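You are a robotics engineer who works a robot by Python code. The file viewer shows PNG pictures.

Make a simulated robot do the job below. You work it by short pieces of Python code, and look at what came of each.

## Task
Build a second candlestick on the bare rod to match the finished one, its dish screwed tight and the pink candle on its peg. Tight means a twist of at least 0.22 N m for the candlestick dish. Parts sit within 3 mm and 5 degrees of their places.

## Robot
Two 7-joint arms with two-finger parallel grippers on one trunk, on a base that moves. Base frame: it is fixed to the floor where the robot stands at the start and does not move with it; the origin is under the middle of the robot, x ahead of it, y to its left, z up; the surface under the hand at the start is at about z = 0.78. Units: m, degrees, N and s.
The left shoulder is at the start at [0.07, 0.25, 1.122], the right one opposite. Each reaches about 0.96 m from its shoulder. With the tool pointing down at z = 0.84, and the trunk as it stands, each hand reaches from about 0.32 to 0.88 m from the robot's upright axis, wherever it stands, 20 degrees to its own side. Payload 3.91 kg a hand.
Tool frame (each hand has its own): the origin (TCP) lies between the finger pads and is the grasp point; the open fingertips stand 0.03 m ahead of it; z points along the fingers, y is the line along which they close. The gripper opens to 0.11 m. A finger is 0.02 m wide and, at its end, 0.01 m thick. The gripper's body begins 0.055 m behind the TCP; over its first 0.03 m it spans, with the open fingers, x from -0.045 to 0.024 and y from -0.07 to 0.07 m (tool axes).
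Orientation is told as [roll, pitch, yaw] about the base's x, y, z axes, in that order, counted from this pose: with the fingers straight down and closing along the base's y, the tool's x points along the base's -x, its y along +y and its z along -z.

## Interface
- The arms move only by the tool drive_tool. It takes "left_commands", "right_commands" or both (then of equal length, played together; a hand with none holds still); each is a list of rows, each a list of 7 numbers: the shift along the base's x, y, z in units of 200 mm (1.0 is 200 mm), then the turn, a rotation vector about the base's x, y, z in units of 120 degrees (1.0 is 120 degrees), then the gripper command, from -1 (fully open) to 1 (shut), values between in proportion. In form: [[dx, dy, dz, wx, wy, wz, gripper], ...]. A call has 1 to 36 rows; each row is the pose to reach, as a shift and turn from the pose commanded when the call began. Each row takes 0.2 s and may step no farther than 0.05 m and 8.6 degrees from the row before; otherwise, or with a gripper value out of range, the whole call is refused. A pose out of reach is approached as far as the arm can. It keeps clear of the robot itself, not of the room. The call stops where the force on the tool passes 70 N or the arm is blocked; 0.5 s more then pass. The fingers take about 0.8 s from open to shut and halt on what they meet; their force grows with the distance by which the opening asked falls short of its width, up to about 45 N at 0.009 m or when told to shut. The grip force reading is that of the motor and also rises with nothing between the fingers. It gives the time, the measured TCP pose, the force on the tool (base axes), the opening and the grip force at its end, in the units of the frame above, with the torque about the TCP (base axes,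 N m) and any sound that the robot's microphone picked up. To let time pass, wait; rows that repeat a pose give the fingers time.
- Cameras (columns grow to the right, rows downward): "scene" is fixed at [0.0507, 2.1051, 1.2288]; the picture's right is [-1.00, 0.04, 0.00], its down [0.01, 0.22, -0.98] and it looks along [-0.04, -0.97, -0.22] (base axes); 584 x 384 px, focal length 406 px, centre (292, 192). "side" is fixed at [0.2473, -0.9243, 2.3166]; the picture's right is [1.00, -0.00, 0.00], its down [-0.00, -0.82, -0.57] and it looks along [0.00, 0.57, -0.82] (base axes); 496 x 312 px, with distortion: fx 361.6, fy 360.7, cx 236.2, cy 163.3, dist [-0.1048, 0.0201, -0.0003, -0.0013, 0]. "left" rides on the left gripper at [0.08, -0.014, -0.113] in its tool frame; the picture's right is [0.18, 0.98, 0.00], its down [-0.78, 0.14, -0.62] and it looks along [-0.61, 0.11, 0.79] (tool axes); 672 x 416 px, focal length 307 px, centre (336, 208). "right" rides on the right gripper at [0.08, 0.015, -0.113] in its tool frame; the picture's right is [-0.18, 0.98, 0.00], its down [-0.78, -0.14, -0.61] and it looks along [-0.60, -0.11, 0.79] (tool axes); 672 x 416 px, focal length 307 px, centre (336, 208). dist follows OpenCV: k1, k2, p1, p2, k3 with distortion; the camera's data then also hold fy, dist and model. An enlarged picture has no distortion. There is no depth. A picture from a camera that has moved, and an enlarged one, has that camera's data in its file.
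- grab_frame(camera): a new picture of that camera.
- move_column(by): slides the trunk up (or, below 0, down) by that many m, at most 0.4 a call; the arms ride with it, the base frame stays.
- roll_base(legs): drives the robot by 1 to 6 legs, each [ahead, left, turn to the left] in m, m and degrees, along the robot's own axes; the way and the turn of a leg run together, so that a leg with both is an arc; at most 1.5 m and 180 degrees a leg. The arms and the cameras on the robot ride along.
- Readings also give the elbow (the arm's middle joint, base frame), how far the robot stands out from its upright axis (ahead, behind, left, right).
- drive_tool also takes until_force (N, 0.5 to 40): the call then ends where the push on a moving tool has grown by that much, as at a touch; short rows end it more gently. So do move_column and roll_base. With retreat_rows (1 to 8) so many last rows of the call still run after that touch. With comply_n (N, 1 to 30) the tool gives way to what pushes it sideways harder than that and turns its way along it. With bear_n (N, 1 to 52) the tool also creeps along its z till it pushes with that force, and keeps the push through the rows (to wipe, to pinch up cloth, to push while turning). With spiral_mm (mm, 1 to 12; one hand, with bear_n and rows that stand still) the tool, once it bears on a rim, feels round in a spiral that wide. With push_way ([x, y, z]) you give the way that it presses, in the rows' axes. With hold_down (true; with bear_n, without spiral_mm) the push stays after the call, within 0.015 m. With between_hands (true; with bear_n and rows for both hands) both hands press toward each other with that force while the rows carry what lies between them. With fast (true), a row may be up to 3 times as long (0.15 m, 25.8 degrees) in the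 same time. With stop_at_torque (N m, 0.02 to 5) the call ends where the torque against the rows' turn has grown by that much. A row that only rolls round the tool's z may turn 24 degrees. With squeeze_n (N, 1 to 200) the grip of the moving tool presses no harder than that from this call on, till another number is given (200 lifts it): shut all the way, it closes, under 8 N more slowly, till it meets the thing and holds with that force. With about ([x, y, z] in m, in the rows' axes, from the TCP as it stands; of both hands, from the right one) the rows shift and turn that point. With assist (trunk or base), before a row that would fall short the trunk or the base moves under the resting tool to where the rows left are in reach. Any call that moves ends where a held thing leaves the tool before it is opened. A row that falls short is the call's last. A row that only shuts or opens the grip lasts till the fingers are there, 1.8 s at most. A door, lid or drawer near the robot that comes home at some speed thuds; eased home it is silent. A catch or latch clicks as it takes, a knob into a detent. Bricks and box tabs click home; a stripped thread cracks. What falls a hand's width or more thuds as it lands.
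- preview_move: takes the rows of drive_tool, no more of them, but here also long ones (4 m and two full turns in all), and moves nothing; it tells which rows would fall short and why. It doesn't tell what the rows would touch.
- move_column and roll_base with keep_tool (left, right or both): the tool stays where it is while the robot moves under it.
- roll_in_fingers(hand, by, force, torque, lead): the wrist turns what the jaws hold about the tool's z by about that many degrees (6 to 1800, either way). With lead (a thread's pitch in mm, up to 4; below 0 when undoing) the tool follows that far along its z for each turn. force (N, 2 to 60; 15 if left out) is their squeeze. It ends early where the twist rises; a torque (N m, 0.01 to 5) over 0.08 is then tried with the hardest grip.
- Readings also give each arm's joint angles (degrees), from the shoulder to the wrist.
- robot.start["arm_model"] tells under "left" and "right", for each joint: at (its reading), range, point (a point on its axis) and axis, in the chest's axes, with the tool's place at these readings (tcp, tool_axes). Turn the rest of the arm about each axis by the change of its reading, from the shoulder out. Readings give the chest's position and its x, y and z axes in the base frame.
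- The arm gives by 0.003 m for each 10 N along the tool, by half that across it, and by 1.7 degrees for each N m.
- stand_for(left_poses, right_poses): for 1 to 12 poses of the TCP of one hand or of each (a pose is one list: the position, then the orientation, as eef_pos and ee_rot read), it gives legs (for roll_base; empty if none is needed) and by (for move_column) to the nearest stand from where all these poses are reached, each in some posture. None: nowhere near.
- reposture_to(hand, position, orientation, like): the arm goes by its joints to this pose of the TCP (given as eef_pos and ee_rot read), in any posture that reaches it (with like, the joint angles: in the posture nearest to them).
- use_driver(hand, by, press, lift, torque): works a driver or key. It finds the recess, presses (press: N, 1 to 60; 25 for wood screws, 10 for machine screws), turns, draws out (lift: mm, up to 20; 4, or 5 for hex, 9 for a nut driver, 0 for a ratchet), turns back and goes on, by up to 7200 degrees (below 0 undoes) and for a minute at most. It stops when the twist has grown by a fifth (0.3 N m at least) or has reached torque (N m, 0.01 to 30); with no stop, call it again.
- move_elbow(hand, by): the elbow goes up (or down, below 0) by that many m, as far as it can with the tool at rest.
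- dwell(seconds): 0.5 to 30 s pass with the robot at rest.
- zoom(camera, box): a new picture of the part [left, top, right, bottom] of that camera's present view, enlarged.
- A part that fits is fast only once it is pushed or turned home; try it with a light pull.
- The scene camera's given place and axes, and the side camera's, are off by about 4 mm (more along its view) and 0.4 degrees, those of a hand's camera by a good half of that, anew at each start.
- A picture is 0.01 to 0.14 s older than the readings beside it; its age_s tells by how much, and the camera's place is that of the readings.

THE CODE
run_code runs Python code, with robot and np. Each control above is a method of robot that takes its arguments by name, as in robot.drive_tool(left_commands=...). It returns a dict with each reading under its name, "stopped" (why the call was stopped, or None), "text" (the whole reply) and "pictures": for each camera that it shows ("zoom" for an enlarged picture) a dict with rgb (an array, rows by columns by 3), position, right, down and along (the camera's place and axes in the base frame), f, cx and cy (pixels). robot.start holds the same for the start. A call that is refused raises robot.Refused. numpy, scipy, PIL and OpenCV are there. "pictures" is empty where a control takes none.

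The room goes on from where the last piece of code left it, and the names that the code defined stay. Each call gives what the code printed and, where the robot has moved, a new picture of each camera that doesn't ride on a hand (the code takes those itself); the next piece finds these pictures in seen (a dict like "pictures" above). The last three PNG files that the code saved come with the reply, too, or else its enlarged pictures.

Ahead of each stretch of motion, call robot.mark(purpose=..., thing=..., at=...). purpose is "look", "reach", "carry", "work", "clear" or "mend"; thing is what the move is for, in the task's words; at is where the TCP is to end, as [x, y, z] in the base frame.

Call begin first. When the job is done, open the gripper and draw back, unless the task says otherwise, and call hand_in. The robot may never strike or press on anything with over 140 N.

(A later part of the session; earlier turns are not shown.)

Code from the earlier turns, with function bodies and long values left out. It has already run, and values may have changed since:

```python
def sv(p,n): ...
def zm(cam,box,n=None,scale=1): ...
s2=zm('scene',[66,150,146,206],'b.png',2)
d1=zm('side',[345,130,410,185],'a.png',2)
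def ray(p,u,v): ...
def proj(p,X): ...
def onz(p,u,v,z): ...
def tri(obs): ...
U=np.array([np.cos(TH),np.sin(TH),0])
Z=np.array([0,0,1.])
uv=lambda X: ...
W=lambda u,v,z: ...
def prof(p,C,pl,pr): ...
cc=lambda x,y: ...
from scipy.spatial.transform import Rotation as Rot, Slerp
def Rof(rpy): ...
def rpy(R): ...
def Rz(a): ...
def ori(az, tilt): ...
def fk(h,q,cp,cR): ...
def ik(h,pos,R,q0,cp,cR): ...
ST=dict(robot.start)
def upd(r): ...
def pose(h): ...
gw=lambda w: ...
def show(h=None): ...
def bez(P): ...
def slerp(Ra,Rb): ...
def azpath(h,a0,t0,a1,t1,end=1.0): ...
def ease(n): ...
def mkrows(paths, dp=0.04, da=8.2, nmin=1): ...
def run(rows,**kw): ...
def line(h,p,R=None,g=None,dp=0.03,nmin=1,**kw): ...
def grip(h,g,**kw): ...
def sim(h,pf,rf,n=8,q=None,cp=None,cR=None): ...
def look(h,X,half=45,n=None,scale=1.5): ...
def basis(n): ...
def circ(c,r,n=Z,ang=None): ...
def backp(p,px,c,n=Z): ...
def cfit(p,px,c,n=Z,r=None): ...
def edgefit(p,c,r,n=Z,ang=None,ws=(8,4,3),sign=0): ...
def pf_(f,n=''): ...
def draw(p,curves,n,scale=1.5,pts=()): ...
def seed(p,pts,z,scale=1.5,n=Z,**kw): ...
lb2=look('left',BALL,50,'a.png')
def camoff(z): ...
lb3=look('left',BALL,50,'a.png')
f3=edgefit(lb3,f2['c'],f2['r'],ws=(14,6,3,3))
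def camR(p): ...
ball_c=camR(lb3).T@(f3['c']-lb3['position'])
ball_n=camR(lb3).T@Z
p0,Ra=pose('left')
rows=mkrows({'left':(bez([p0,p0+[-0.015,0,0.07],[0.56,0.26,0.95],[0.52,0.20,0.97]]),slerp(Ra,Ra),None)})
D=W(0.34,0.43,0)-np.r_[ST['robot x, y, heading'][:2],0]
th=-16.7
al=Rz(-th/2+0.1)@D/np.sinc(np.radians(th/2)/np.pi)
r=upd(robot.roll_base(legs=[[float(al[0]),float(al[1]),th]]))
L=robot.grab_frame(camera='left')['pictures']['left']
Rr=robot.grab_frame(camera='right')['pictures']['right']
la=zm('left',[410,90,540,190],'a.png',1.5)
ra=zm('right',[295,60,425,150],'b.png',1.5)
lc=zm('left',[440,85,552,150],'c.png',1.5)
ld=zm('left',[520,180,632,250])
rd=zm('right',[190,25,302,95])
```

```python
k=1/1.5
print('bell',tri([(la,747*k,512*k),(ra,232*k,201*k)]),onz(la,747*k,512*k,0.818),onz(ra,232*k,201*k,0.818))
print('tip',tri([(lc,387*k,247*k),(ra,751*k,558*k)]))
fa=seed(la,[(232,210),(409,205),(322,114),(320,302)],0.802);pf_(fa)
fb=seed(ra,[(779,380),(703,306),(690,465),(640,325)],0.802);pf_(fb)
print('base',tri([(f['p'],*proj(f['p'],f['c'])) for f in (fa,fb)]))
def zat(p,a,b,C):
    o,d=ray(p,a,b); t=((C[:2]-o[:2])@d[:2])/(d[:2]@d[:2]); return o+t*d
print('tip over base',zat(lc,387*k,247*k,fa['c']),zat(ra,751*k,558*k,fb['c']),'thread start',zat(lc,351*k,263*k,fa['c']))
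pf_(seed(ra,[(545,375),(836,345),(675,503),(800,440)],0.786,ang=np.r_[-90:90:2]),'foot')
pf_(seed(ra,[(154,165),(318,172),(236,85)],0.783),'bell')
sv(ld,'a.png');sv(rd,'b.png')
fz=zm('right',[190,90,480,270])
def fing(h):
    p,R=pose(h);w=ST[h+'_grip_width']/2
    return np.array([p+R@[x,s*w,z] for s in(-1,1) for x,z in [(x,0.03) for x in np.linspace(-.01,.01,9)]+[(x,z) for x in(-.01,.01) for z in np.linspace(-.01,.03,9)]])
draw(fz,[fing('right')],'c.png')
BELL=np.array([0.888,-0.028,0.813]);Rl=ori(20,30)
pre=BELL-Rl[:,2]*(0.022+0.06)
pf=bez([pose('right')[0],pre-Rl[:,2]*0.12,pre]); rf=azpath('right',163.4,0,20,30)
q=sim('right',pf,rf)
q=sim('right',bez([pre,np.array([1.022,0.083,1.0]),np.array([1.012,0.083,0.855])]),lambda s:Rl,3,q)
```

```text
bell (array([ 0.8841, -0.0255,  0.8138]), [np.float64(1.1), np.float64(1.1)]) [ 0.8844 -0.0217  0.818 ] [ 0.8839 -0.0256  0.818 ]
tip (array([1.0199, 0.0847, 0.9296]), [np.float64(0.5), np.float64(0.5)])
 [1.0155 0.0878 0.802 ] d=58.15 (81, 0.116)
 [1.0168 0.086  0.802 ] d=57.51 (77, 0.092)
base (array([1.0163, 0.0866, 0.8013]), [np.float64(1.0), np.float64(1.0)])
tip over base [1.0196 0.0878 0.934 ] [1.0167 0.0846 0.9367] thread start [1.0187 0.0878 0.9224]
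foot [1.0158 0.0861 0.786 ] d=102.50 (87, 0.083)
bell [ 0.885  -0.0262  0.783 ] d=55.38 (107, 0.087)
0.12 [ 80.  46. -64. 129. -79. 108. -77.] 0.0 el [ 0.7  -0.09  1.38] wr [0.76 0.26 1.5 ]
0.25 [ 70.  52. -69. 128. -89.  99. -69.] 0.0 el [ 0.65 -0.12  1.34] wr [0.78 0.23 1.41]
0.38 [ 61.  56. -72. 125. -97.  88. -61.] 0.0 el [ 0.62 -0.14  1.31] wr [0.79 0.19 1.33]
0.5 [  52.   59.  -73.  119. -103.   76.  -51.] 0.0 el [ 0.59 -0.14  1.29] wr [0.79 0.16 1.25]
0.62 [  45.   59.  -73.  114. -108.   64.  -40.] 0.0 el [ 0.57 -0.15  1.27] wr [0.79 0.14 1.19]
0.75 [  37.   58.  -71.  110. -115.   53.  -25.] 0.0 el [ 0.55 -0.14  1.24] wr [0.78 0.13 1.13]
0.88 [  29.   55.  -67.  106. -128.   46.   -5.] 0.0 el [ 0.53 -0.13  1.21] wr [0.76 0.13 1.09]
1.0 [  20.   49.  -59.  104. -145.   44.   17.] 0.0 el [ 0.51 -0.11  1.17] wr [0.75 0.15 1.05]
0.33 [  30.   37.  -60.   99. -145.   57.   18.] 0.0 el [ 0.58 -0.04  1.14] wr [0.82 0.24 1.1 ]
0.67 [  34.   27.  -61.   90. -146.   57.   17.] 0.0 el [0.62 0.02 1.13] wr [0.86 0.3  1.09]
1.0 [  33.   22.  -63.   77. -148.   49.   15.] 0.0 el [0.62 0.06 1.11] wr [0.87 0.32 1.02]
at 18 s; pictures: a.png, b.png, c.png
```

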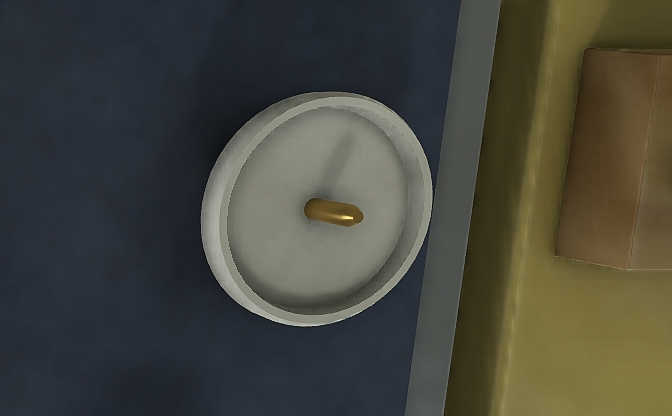

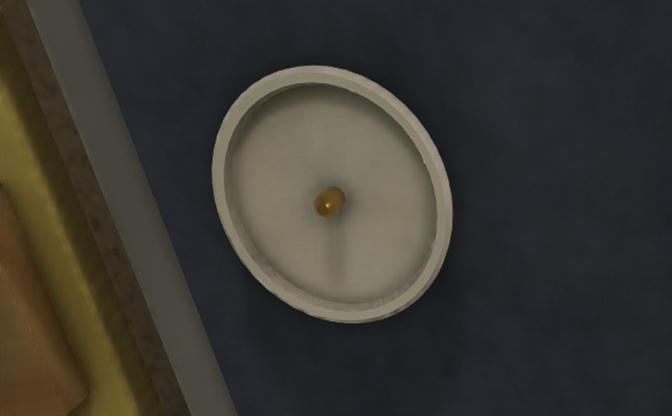

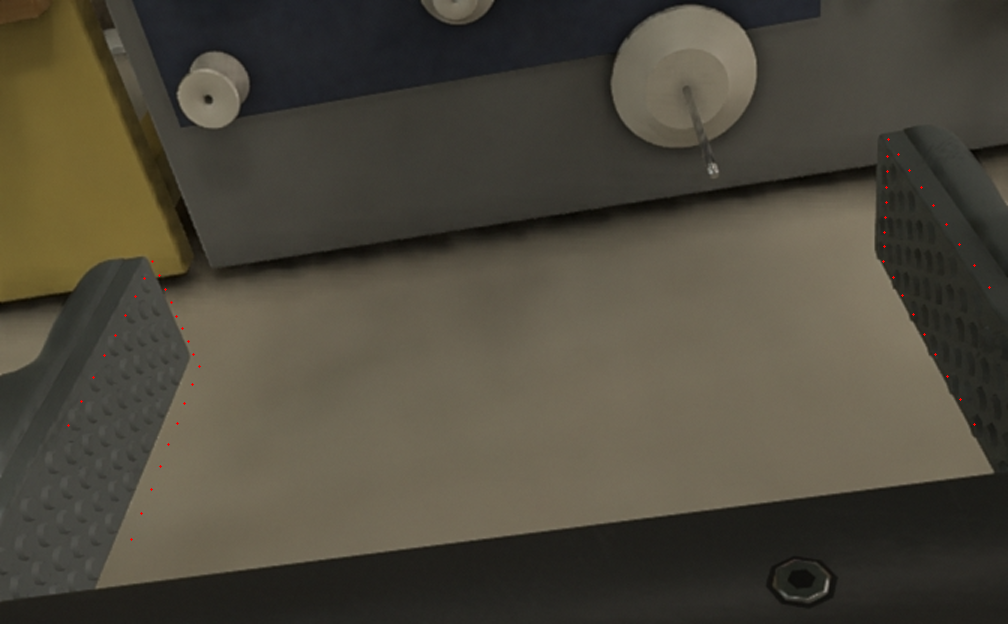

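```python
def plane(p,a,b):
    n=np.cross(ray(p,*a)[1],ray(p,*b)[1]);return n/np.linalg.norm(n)
N=[plane(lc,(51*k,366*k),(387*k,247*k)),plane(ra,proj(ra,fb['c']),(751*k,558*k)),plane(d1,(601/2,470/2),(710/2,307/2)),plane(s2,(186/2,172/2),(221/2,440/2))]
for n in N: print(n,np.degrees(n[2]))
d=np.linalg.svd(np.array(N))[2][-1];d*=np.sign(d[2]);print(d,uv(d),np.degrees(np.arccos(d[2])),np.degrees(np.array(N)@d))
AX=d
sr=look('scene',np.array([1.02,0.085,0.86]),32,'a.png',2)
print('rod dia',np.linalg.norm(np.subtract((338,249),(349,279)))*k/lc['f']*((np.array([1.019,0.085,0.92])-lc['position'])@lc['along']))
print('peg tip',tri([(ld,364,216),(rd,327,208)]),'peg base',tri([(ld,314,209),(rd,333,198)]))
for z in(0.812,0.815):
    pf_(seed(ld,[(227,220),(423,200),(331,106),(315,314)],z,1));pf_(seed(rd,[(224,175),(438,220),(315,83),(347,311)],z,1))
```

```text
[-0.998  -0.0552  0.0312] 1.7869606815545878
[-0.0786 -0.9969 -0.0102] -0.5819842436645727
[ 0.7802 -0.6253 -0.0175] -1.0008352857404594
[ 0.9013  0.4331 -0.0112] -0.6435693147375425
[ 0.0225 -0.0097  0.9997] [ 0.0243 -0.0028  0.9997] 1.4014622109426995 [ 0.533  -0.1295  0.3505  0.2758]
rod dia 0.0056992782223043385
peg tip (array([ 0.7568, -0.1366,  0.8316]), [np.float64(0.3), np.float64(0.3)]) peg base (array([ 0.7556, -0.1394,  0.8092]), [np.float64(1.6), np.float64(1.6)])
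 [ 0.7537 -0.1401  0.812 ] d=76.46 (115, 0.078)
 [ 0.7571 -0.1408  0.812 ] d=75.74 (117, 0.056)
 [ 0.7551 -0.1375  0.815 ] d=76.08 (115, 0.077)
 [ 0.7569 -0.1398  0.815 ] d=75.42 (117, 0.055)
at 18 s; pictures: a.png
```

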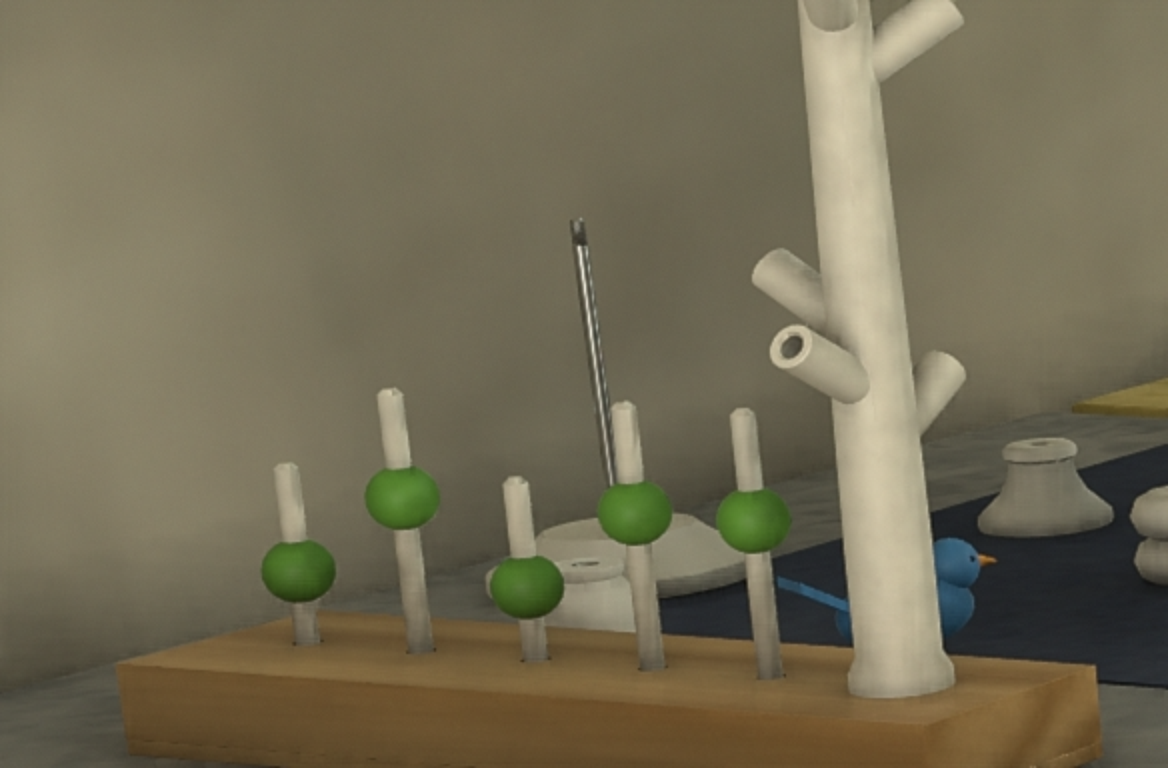

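```python
BELL=np.array([0.8845,-0.026,0.813]);AZ=42;Rl=ori(AZ,30)
pre=BELL-Rl[:,2]*(0.023+0.05)
pf=bez([pose('right')[0],pre-Rl[:,2]*0.12,pre]); rf=azpath('right',163.4,0,AZ,30)
q=sim('right',pf,rf,4)
q=sim('right',bez([pre,np.array([1.022,0.083,1.0]),np.array([1.012,0.083,0.855])]),lambda s:Rl,3,q)
rows=mkrows({'right':(pf,rf,gw(0.05))});print(len(rows['right_commands']))
pv=robot.preview_move(**rows);print(pv['text'])
if pv['text']=='every row is in reach':
    robot.mark(purpose='reach',thing='bell bead',at=list(map(float,BELL-Rl[:,2]*0.023)))
    r=run(rows);show('right')
    rb1=look('right',BELL-[0,0,.01],55,'a.png');sv(rb1['full'],'b.png');camoff(rb1)
```

```text
0.25 [ 70.  53. -70. 126. -90.  99. -77.] 0.0 el [ 0.65 -0.12  1.34] wr [0.79 0.22 1.41]
0.5 [  54.   57.  -74.  115. -100.   78.  -66.] 0.0 el [ 0.6  -0.14  1.29] wr [0.82 0.15 1.25]
0.75 [  41.   56.  -73.  103. -104.   57.  -49.] 0.0 el [ 0.57 -0.13  1.24] wr [0.82 0.11 1.12]
1.0 [  27.   51.  -65.   97. -120.   40.  -20.] 0.0 el [ 0.54 -0.11  1.19] wr [0.79 0.12 1.04]
0.33 [  36.   39.  -65.   94. -125.   51.  -12.] 0.0 el [ 0.6  -0.05  1.17] wr [0.85 0.22 1.09]
0.67 [  40.   30.  -66.   85. -126.   52.  -11.] 0.0 el [0.64 0.   1.15] wr [0.89 0.27 1.09]
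1.0 [  38.   24.  -68.   73. -126.   45.  -17.] 0.0 el [0.64 0.04 1.13] wr [0.9  0.29 1.02]
24
every row is in reach
right [ 0.8546 -0.0522  0.8757] uv [0.8332 0.197  0.8757] [0.3, 30.0, -137.9] F [-0.5, 0.0, -1.1] T [0.0, -0.01, -0.01] w 0.0491 0.0 
  q [41.5, 53.8, -85.6, 97.3, -119.8, 30.7, -11.0] elbow uv [ 0.5721 -0.1225  1.2364]
stopped None t 24.0 chest [0.449, 0.3187, 1.4211]
cam in tool [ 0.0801  0.0142 -0.1118] [-0.1781  0.984   0.0031] [-0.6064 -0.1122  0.7872]
at 24 s; pictures: scene, side, a.png, b.png
```

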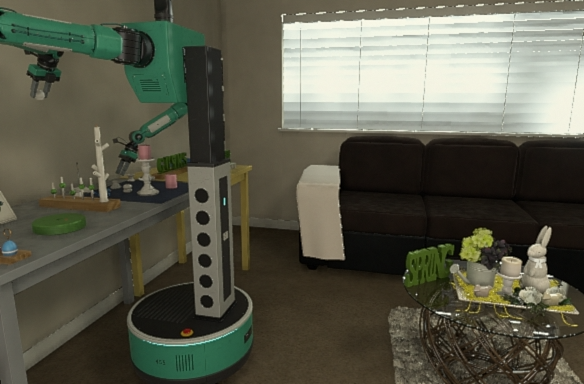

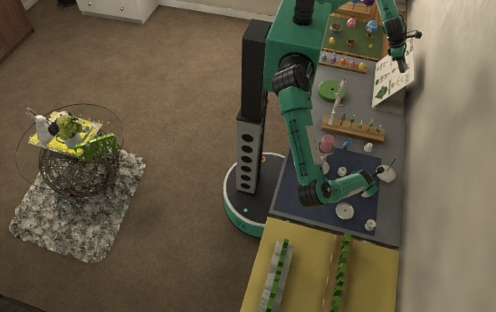

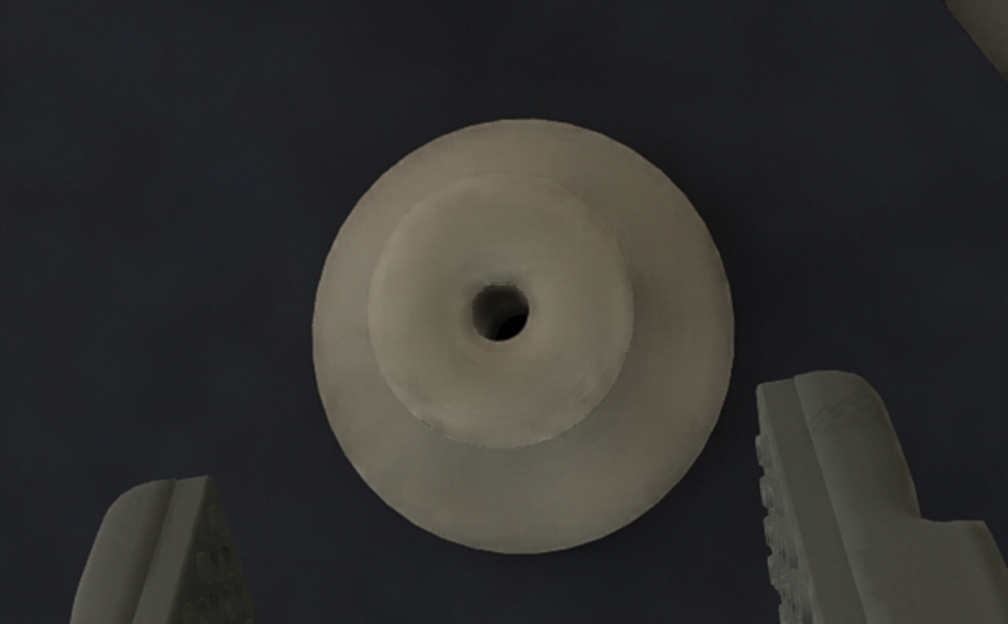

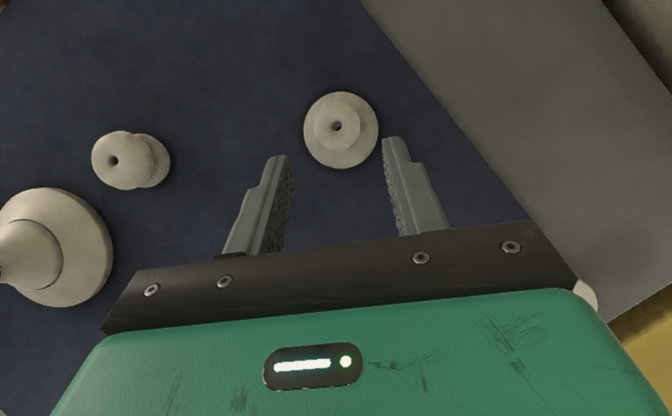

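```python
b_out=seed(rb1,[(313,330),(734,330),(523,119),(525,554)],0.783);pf_(b_out)
b_lip=seed(rb1,[(368,315),(633,310),(505,446),(490,175)],0.814);pf_(b_lip)
b_h=seed(rb1,[(472,312),(529,312),(500,283),(500,341)],0.817);pf_(b_h)
p,R=pose('right')
tips=backp(rb1,np.array([(209,475),(756,384)])*k,p+R[:,2]*0.03,R[:,2]);print((tips-p)@R)
print('bell in tool',(b_lip['c']-p)@R)
sc=look('scene',BELL+[0,0,0.08],32,'c.png',2)
draw(sc,[fing('right'),circ(b_lip['c'],b_lip['r']),circ(b_out['c'],b_out['r'])],'c.png',2)
```

```text
[ 0.8836 -0.0268  0.783 ] d=54.52 (120, 0.052)
 [ 0.8836 -0.0267  0.814 ] d=29.76 (103, 0.071)
 [ 0.8834 -0.0271  0.817 ] d=6.25 (111, 0.076)
[[ 0.0099 -0.0255  0.03  ]
 [ 0.01    0.0243  0.03  ]]
bell in tool [0.0025 0.0001 0.0727]
at 24 s; pictures: c.png
```

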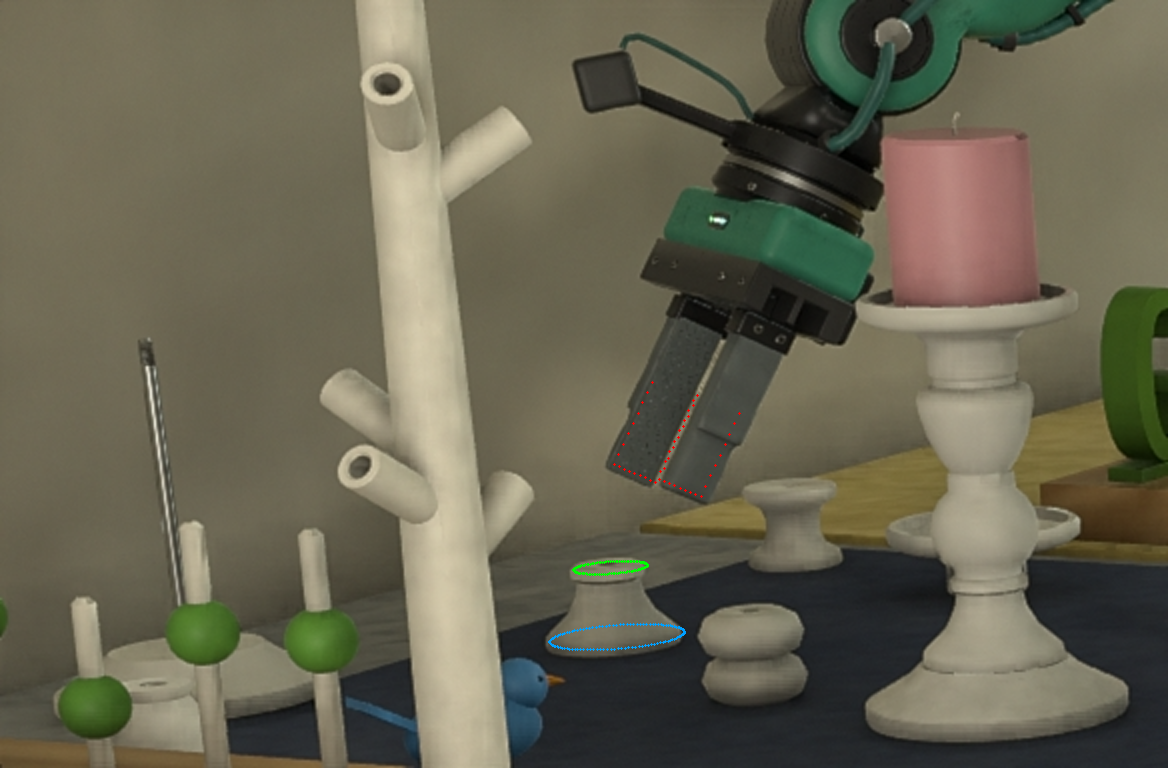

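```python
def rel(h,d,w=None,g=None,dp=0.02,nmin=1,**kw):
    p0,Ra=pose(h)
    return line(h,p0+np.array(d),None if w is None else Rot.from_rotvec(w).as_matrix()@Ra,g,dp,nmin,**kw)
r=rel('right',R@np.array([0.002,0.0007,0.0505]));show('right')
rb2=look('right',BELL-[0,0,.01],58,'a.png');camoff(rb2)
def bellfit(z,c):
    a=edgefit(z,c-[0,0,.031],b_out['r'],ws=(14,6,3,3));b=edgefit(z,a['c']+[0,0,.031],b_lip['r'],ws=(6,3,3));pf_(a);pf_(b);return a,b
a2,b2=bellfit(rb2,b_lip['c'])
p,R=pose('right');off=(b2['c']-p)@R;print(off)
if not r['stopped'] and abs(off[1])<0.003 and abs(off[0])<0.004:
    r=grip('right',1,squeeze_n=28);show('right')
    rb3=look('right',BELL-[0,0,.01],58,'b.png');camoff(rb3);a3,b3=bellfit(rb3,b2['c'])
sc=look('scene',BELL+[0,0,0.08],32,'c.png',2)
```

```text
right [ 0.8761 -0.0336  0.8348] uv [0.8484 0.2211 0.8348] [0.2, 30.0, -137.9] F [-0.3, 0.4, -0.9] T [-0.02, 0.01, 0.02] w 0.0491 0.0 
  q [40.0, 47.3, -85.8, 89.4, -120.1, 28.9, -12.4] elbow uv [ 0.5898 -0.0929  1.2062]
stopped None t 25.1 chest [0.4493, 0.319, 1.4211]
cam in tool [ 0.0797  0.0117 -0.1127] [-0.1789  0.9839  0.0013] [-0.6048 -0.111   0.7885]
 [ 0.8833 -0.0259  0.783 ] d=54.54 (107, 0.046)
 [ 0.8833 -0.0258  0.814 ] d=29.77 (92, 0.077)
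[-0.0013 -0.0011  0.0233]
right [ 0.8746 -0.0342  0.8345] uv [0.8472 0.22   0.8345] [0.0, 30.0, -137.9] F [-0.9, -1.0, 2.1] T [-0.01, -0.1, -0.03] w 0.0288 26.0 
  q [40.2, 47.3, -85.9, 89.2, -119.4, 29.0, -12.9] elbow uv [ 0.5878 -0.0901  1.2024]
stopped None t 26.3 chest [0.4489, 0.3189, 1.4211]
cam in tool [ 0.0803  0.0138 -0.1132] [-0.1781  0.984  -0.0001] [-0.6059 -0.1095  0.7879]
 [ 0.8853 -0.0239  0.783 ] d=54.53 (81, 0.057)
 [ 0.8853 -0.0238  0.814 ] d=29.73 (88, 0.071)
at 26 s; pictures: scene, side, a.png, b.png, c.png
```

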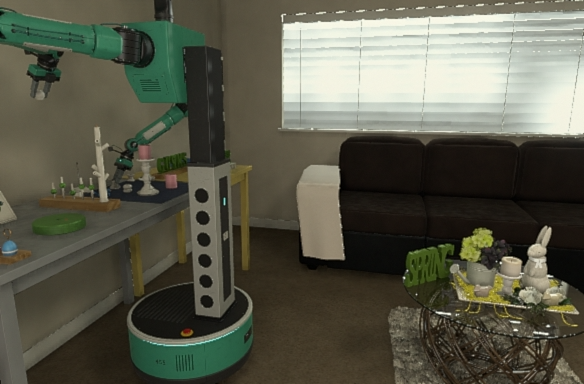

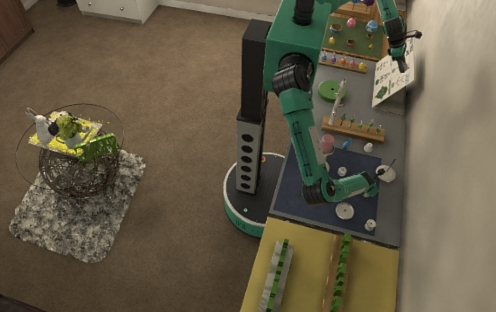

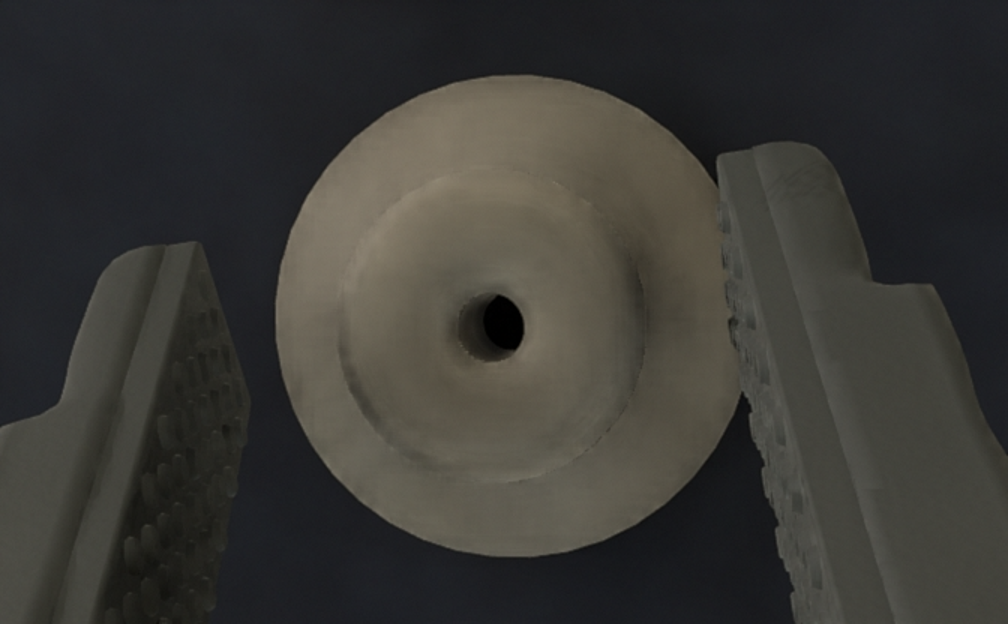

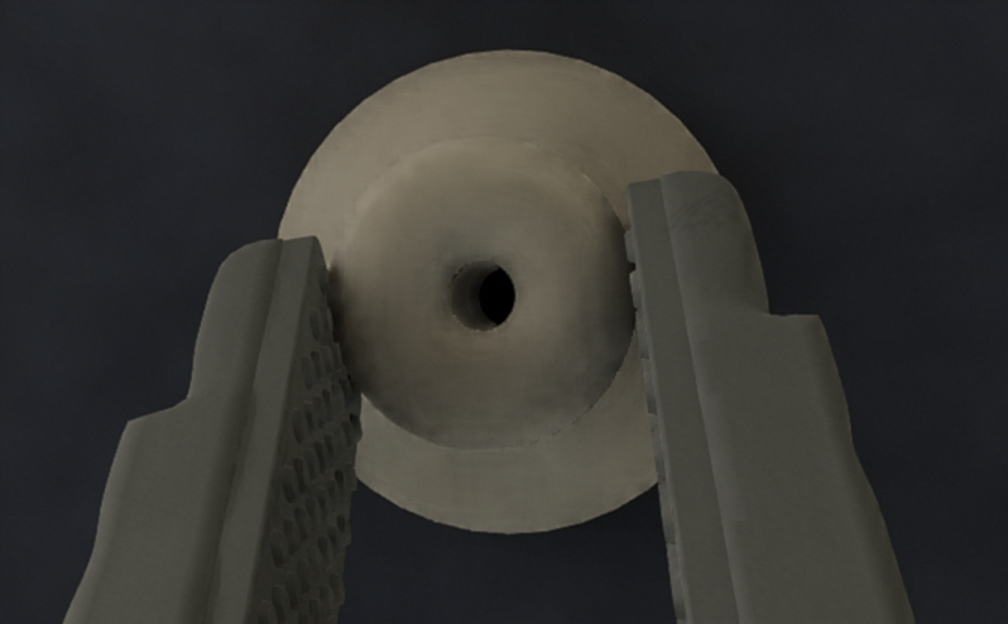

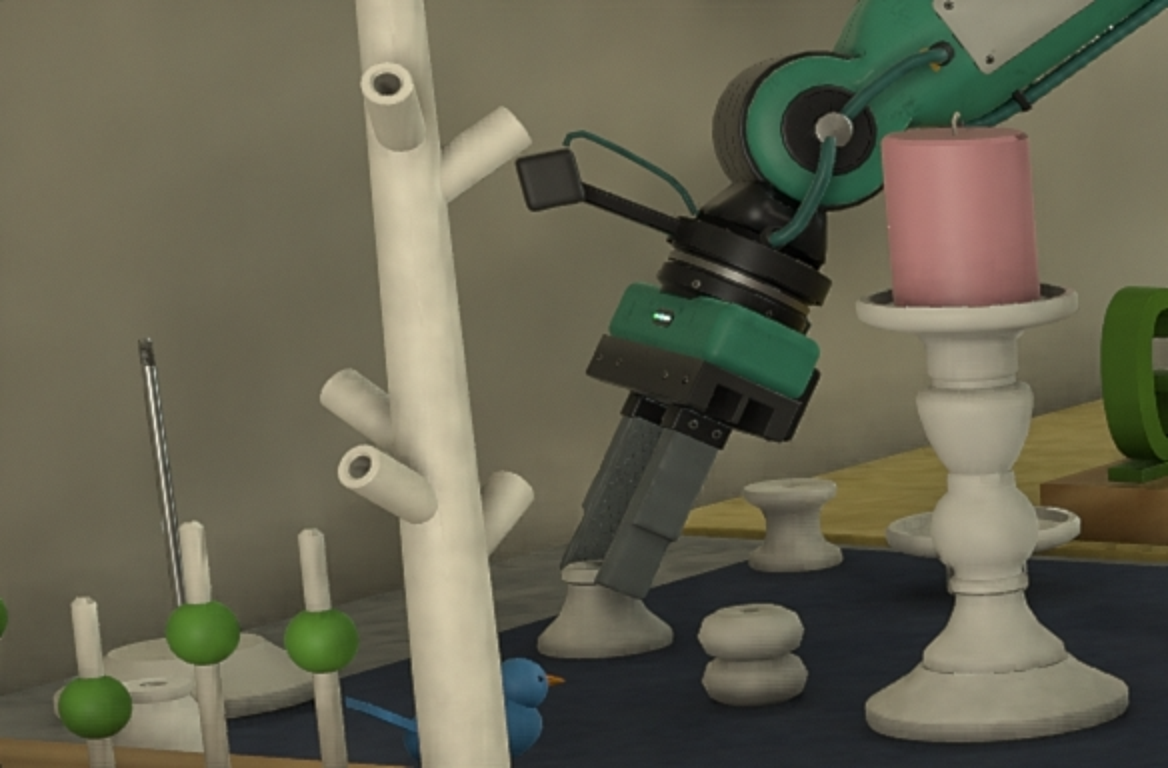

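```python
TIP=np.array([1.0195,0.0848,0.930]);FOOT=np.array([1.0165,0.086,0.801])
AX=Z+U*np.tan(np.radians(1.5));AX/=np.linalg.norm(AX)
wl=np.cross(Z,AX)
p0,Ra=pose('right');bot=np.r_[a3['c'][:2],0.780]
Rn=Rot.from_rotvec(wl).as_matrix()
azd=np.array([np.cos(np.radians(AZ)),np.sin(np.radians(AZ)),0])
hov=TIP+Z*0.014-azd*0.042
tg=hov+Rn@(p0-bot)
robot.mark(purpose='carry',thing='bell bead',at=list(map(float,FOOT+Rn@(p0-bot))))
r=run(mkrows({'right':(bez([p0,p0+Z*0.09,tg-azd*0.06,tg]),slerp(Ra,Rn@Ra),None)},dp=0.03));show('right')
f=robot.grab_frame(camera='right')['pictures']['right']
def ride(old,new,X): return new['position']+camR(new)@(camR(old).T@(X-old['position']))
c=ride(rb3,f,b3['c'])
rb4=look('right',c+azd*0.02,75,'a.png');camoff(rb4)
rt4=look('right',TIP,35,'b.png')
sc=look('scene',TIP,32,'c.png',2);print(c)
```

```text
right [0.9796 0.0443 0.9978] uv [0.925  0.3255 0.9978] [-1.4, 29.2, -138.7] F [0.2, 0.1, 0.1] T [0.05, 0.0, -0.02] w 0.0287 25.6 
  q [54.2, 39.7, -80.0, 97.1, -116.8, 50.9, -1.8] elbow uv [ 0.6671 -0.0515  1.2406]
stopped None t 28.9 chest [0.4501, 0.3208, 1.4213]
cam in tool [ 0.0803  0.0129 -0.1133] [-0.177   0.9842  0.0007] [-0.605  -0.1092  0.7886]
[0.9894 0.0555 0.9772]
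at 29 s; pictures: scene, side, a.png, b.png, c.png
```

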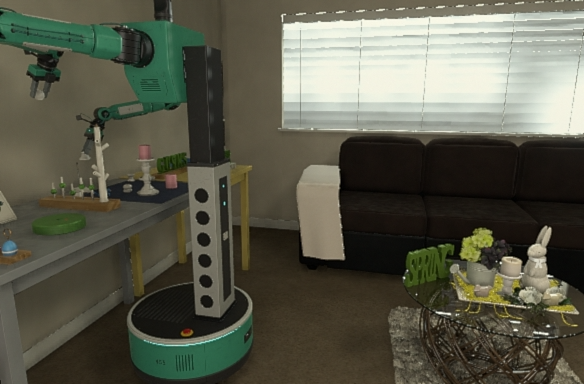

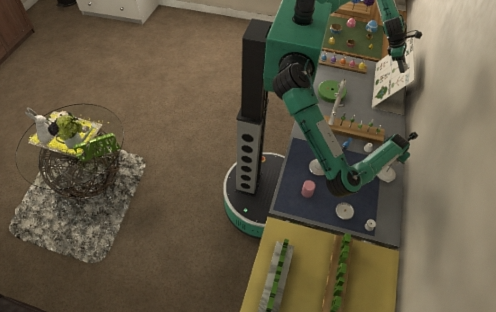

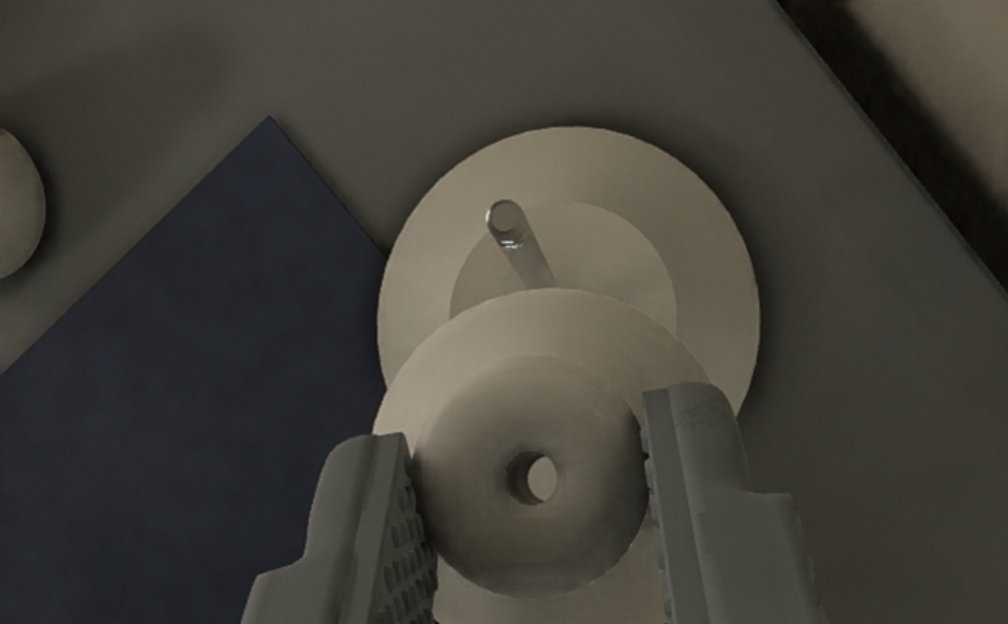

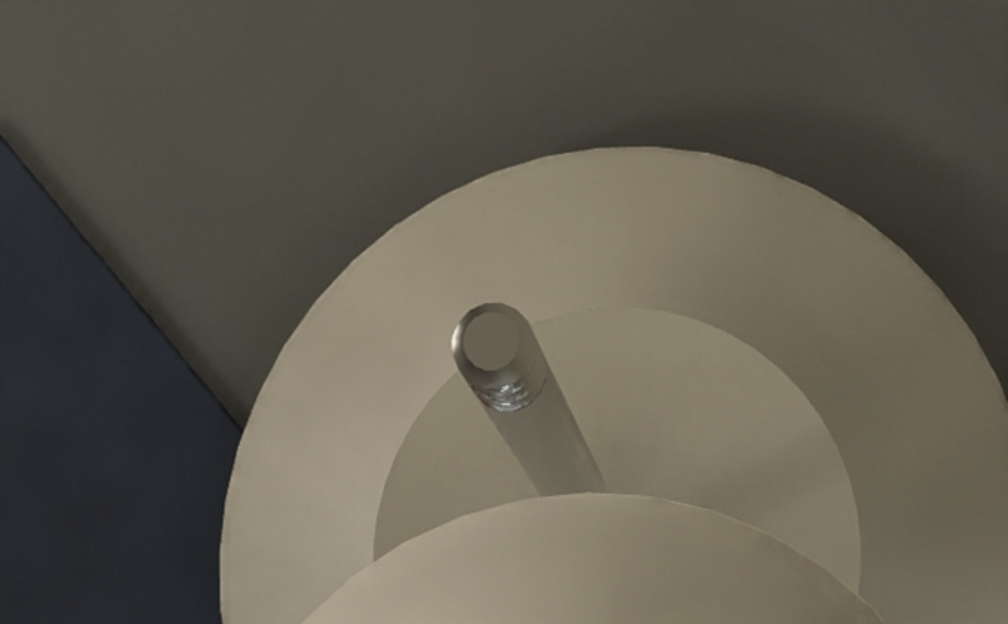

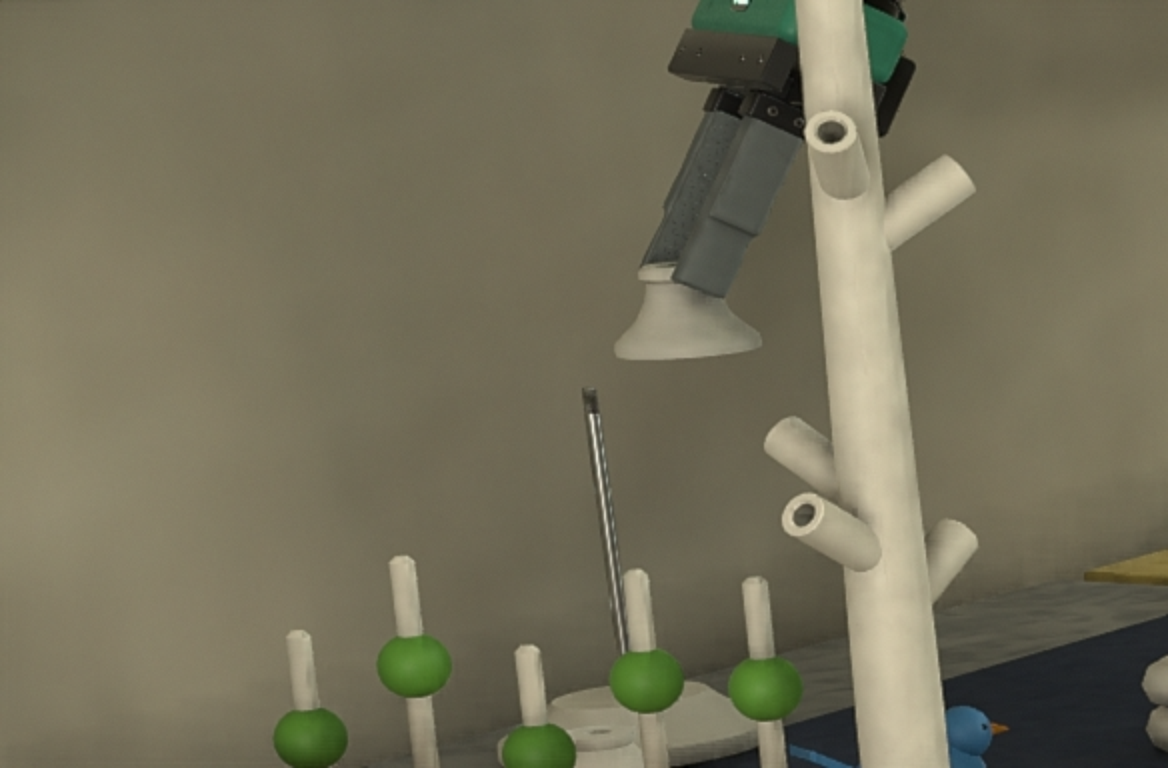

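```python
def arc(az0,az1,st=2): return np.arange(az0,az1,st)
ft=seed(rt4,[(374,550),(861,555),(622,307),(430,395)],0.801,n=Z,ang=arc(AZ-90,AZ+85));pf_(ft,'foot top')
ft=edgefit(rt4,ft['c'],ft['r'],AX,arc(AZ-90,AZ+85),ws=(3,3));pf_(ft,'foot top')
fo=seed(rb4,[(377,320),(760,320),(572,126)],0.786,ang=arc(AZ-115,AZ+105));fo=edgefit(rb4,fo['c'],fo['r'],AX,arc(AZ-115,AZ+105),ws=(3,3));pf_(fo,'foot out')
tp=seed(rt4,[(463,340),(518,340),(490,311),(491,369)],0.930,ws=(3,2,2));pf_(tp,'tip')
tpo=seed(rt4,[(451,345),(532,340),(491,302)],0.929,ws=(3,2,2),ang=arc(AZ-70,AZ+100));pf_(tpo,'tip outer')
print(tri([(rt4,*proj(rt4,tp['c'])),(ra,751*k,558*k),(lc,387*k,247*k)]))
d=tp['c']-ft['c'];print('axis',np.degrees(d/np.linalg.norm(d)),np.degrees(AX))
rh4=look('right',c,58,'a.png');rh5=look('right',c,30,'b.png')
nb=camR(rh4)@camR(rb3).T@Z;print('bell axis',np.degrees(nb))
ao=edgefit(rh4,ride(rb3,rh4,a3['c']),a3['r'],nb,ws=(5,3,3));pf_(ao,'bell out');print(ride(rb3,rh4,a3['c']))
bo=edgefit(rh4,c,b3['r'],nb,ws=(5,3,3));pf_(bo,'lip');print(c)
hb=ao['c']-nb*0.003;ht=bo['c']+nb*0.003
draw(rh5,[circ(hb,0.0032,nb,arc(0,360,12)),circ(ht,0.0032,nb,arc(0,360,12))],'b.png')
lv=look('left',TIP+[-0.015,-0.015,0.015],36,'c.png')
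```

```text
foot top [1.0139 0.0852 0.801 ] d=58.29 (71, 0.031)
foot top [1.0141 0.0852 0.801 ] d=58.14 (74, 0.031)
foot out [1.0136 0.0852 0.786 ] d=102.18 (108, 0.048)
tip [1.0173 0.0849 0.93  ] d=4.03 (100, 0.014)
tip outer [1.0171 0.0847 0.929 ] d=6.09 (77, 0.033)
(array([1.0189, 0.0849, 0.9304]), [np.float64(1.6), np.float64(1.1), np.float64(1.0)])
axis [ 1.3951 -0.1609 57.2786] [ 1.4358 -0.4335 57.2761]
bell axis [ 1.3515 -0.4169 57.271 ]
bell out [0.9885 0.0558 0.9463] d=54.42 (79, 0.071)
[0.9886 0.0556 0.9463]
lip [0.9894 0.0556 0.9772] d=29.70 (79, 0.071)
[0.9894 0.0555 0.9772]
at 29 s; pictures: a.png, b.png, c.png
```

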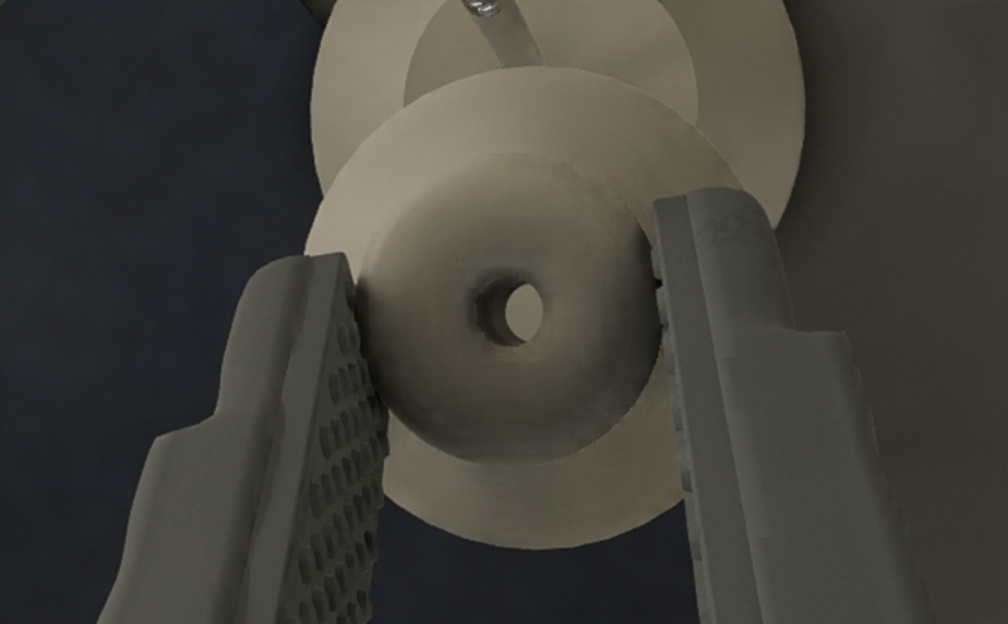

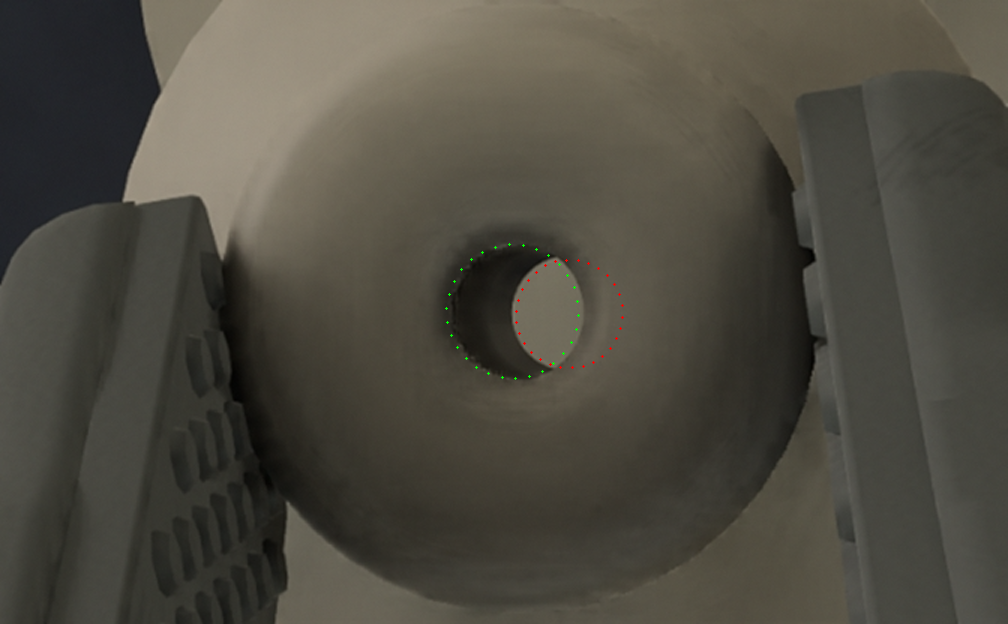

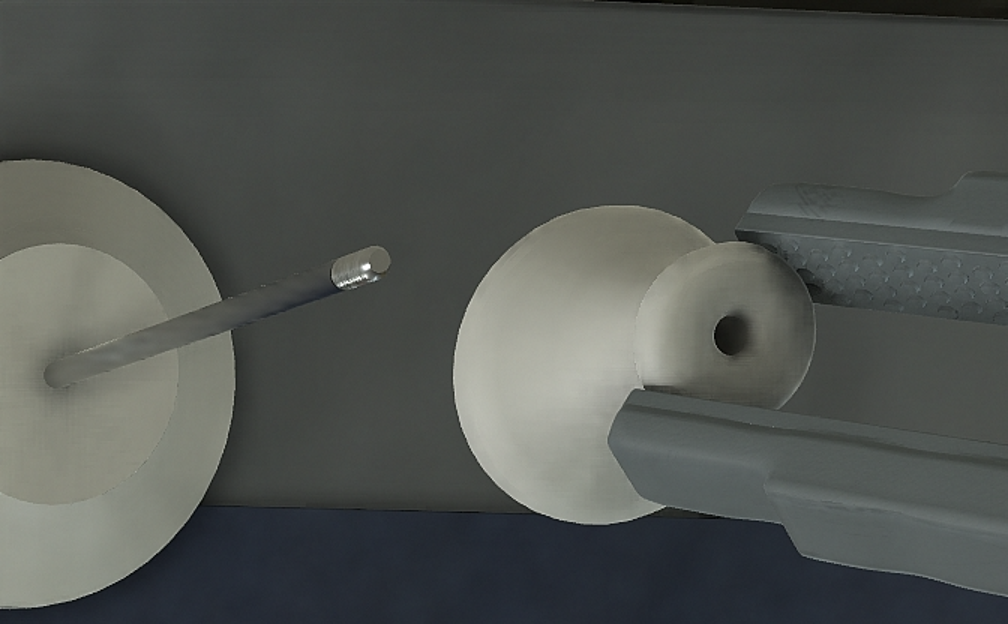

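```python
TIPR=tp['c'].copy();FOOTR=ft['c'].copy();FOR=fo['c'].copy()
d=TIPR+AX*0.003-hb
p0,Ra=pose('right')
r=run(mkrows({'right':(bez([p0,p0+d*[.8,.8,0],p0+d]),slerp(Ra,Ra),None)},dp=0.015));show('right')
def over(h,old,hb,ht,nb,rr=0.0034):
    f=robot.grab_frame(camera=h)['pictures'][h]
    b,t=ride(old,f,hb),ride(old,f,ht);n=camR(f)@camR(old).T@nb
    z1=look(h,t,16);z2=look(h,t,72,'b.png')
    draw(z1,[circ(b,rr,n,arc(0,360,12)),circ(b-n*0.003,0.002,n,arc(0,360,20)),circ(b-n*0.004,0.003,n,arc(0,360,20))],'a.png')
    return z1,z2,b,t,n
z1,z2,hb2,ht2,nb2=over('right',rh4,hb,ht,nb);print(hb2)
sc=look('scene',TIP,32,'c.png',2)
```

```text
right [1.0094 0.0767 0.989 ] uv [0.9441 0.3652 0.989 ] [-1.5, 29.3, -138.7] F [0.8, 0.7, 0.4] T [0.03, -0.01, 0.04] w 0.0287 25.4 
  q [55.3, 33.6, -81.2, 91.4, -117.4, 50.6, -1.0] elbow uv [ 0.6861 -0.0178  1.2319]
stopped None t 30.3 chest [0.4502, 0.3209, 1.4217]
[1.0191 0.0862 0.9329]
at 30 s; pictures: scene, side, b.png, a.png, c.png
```

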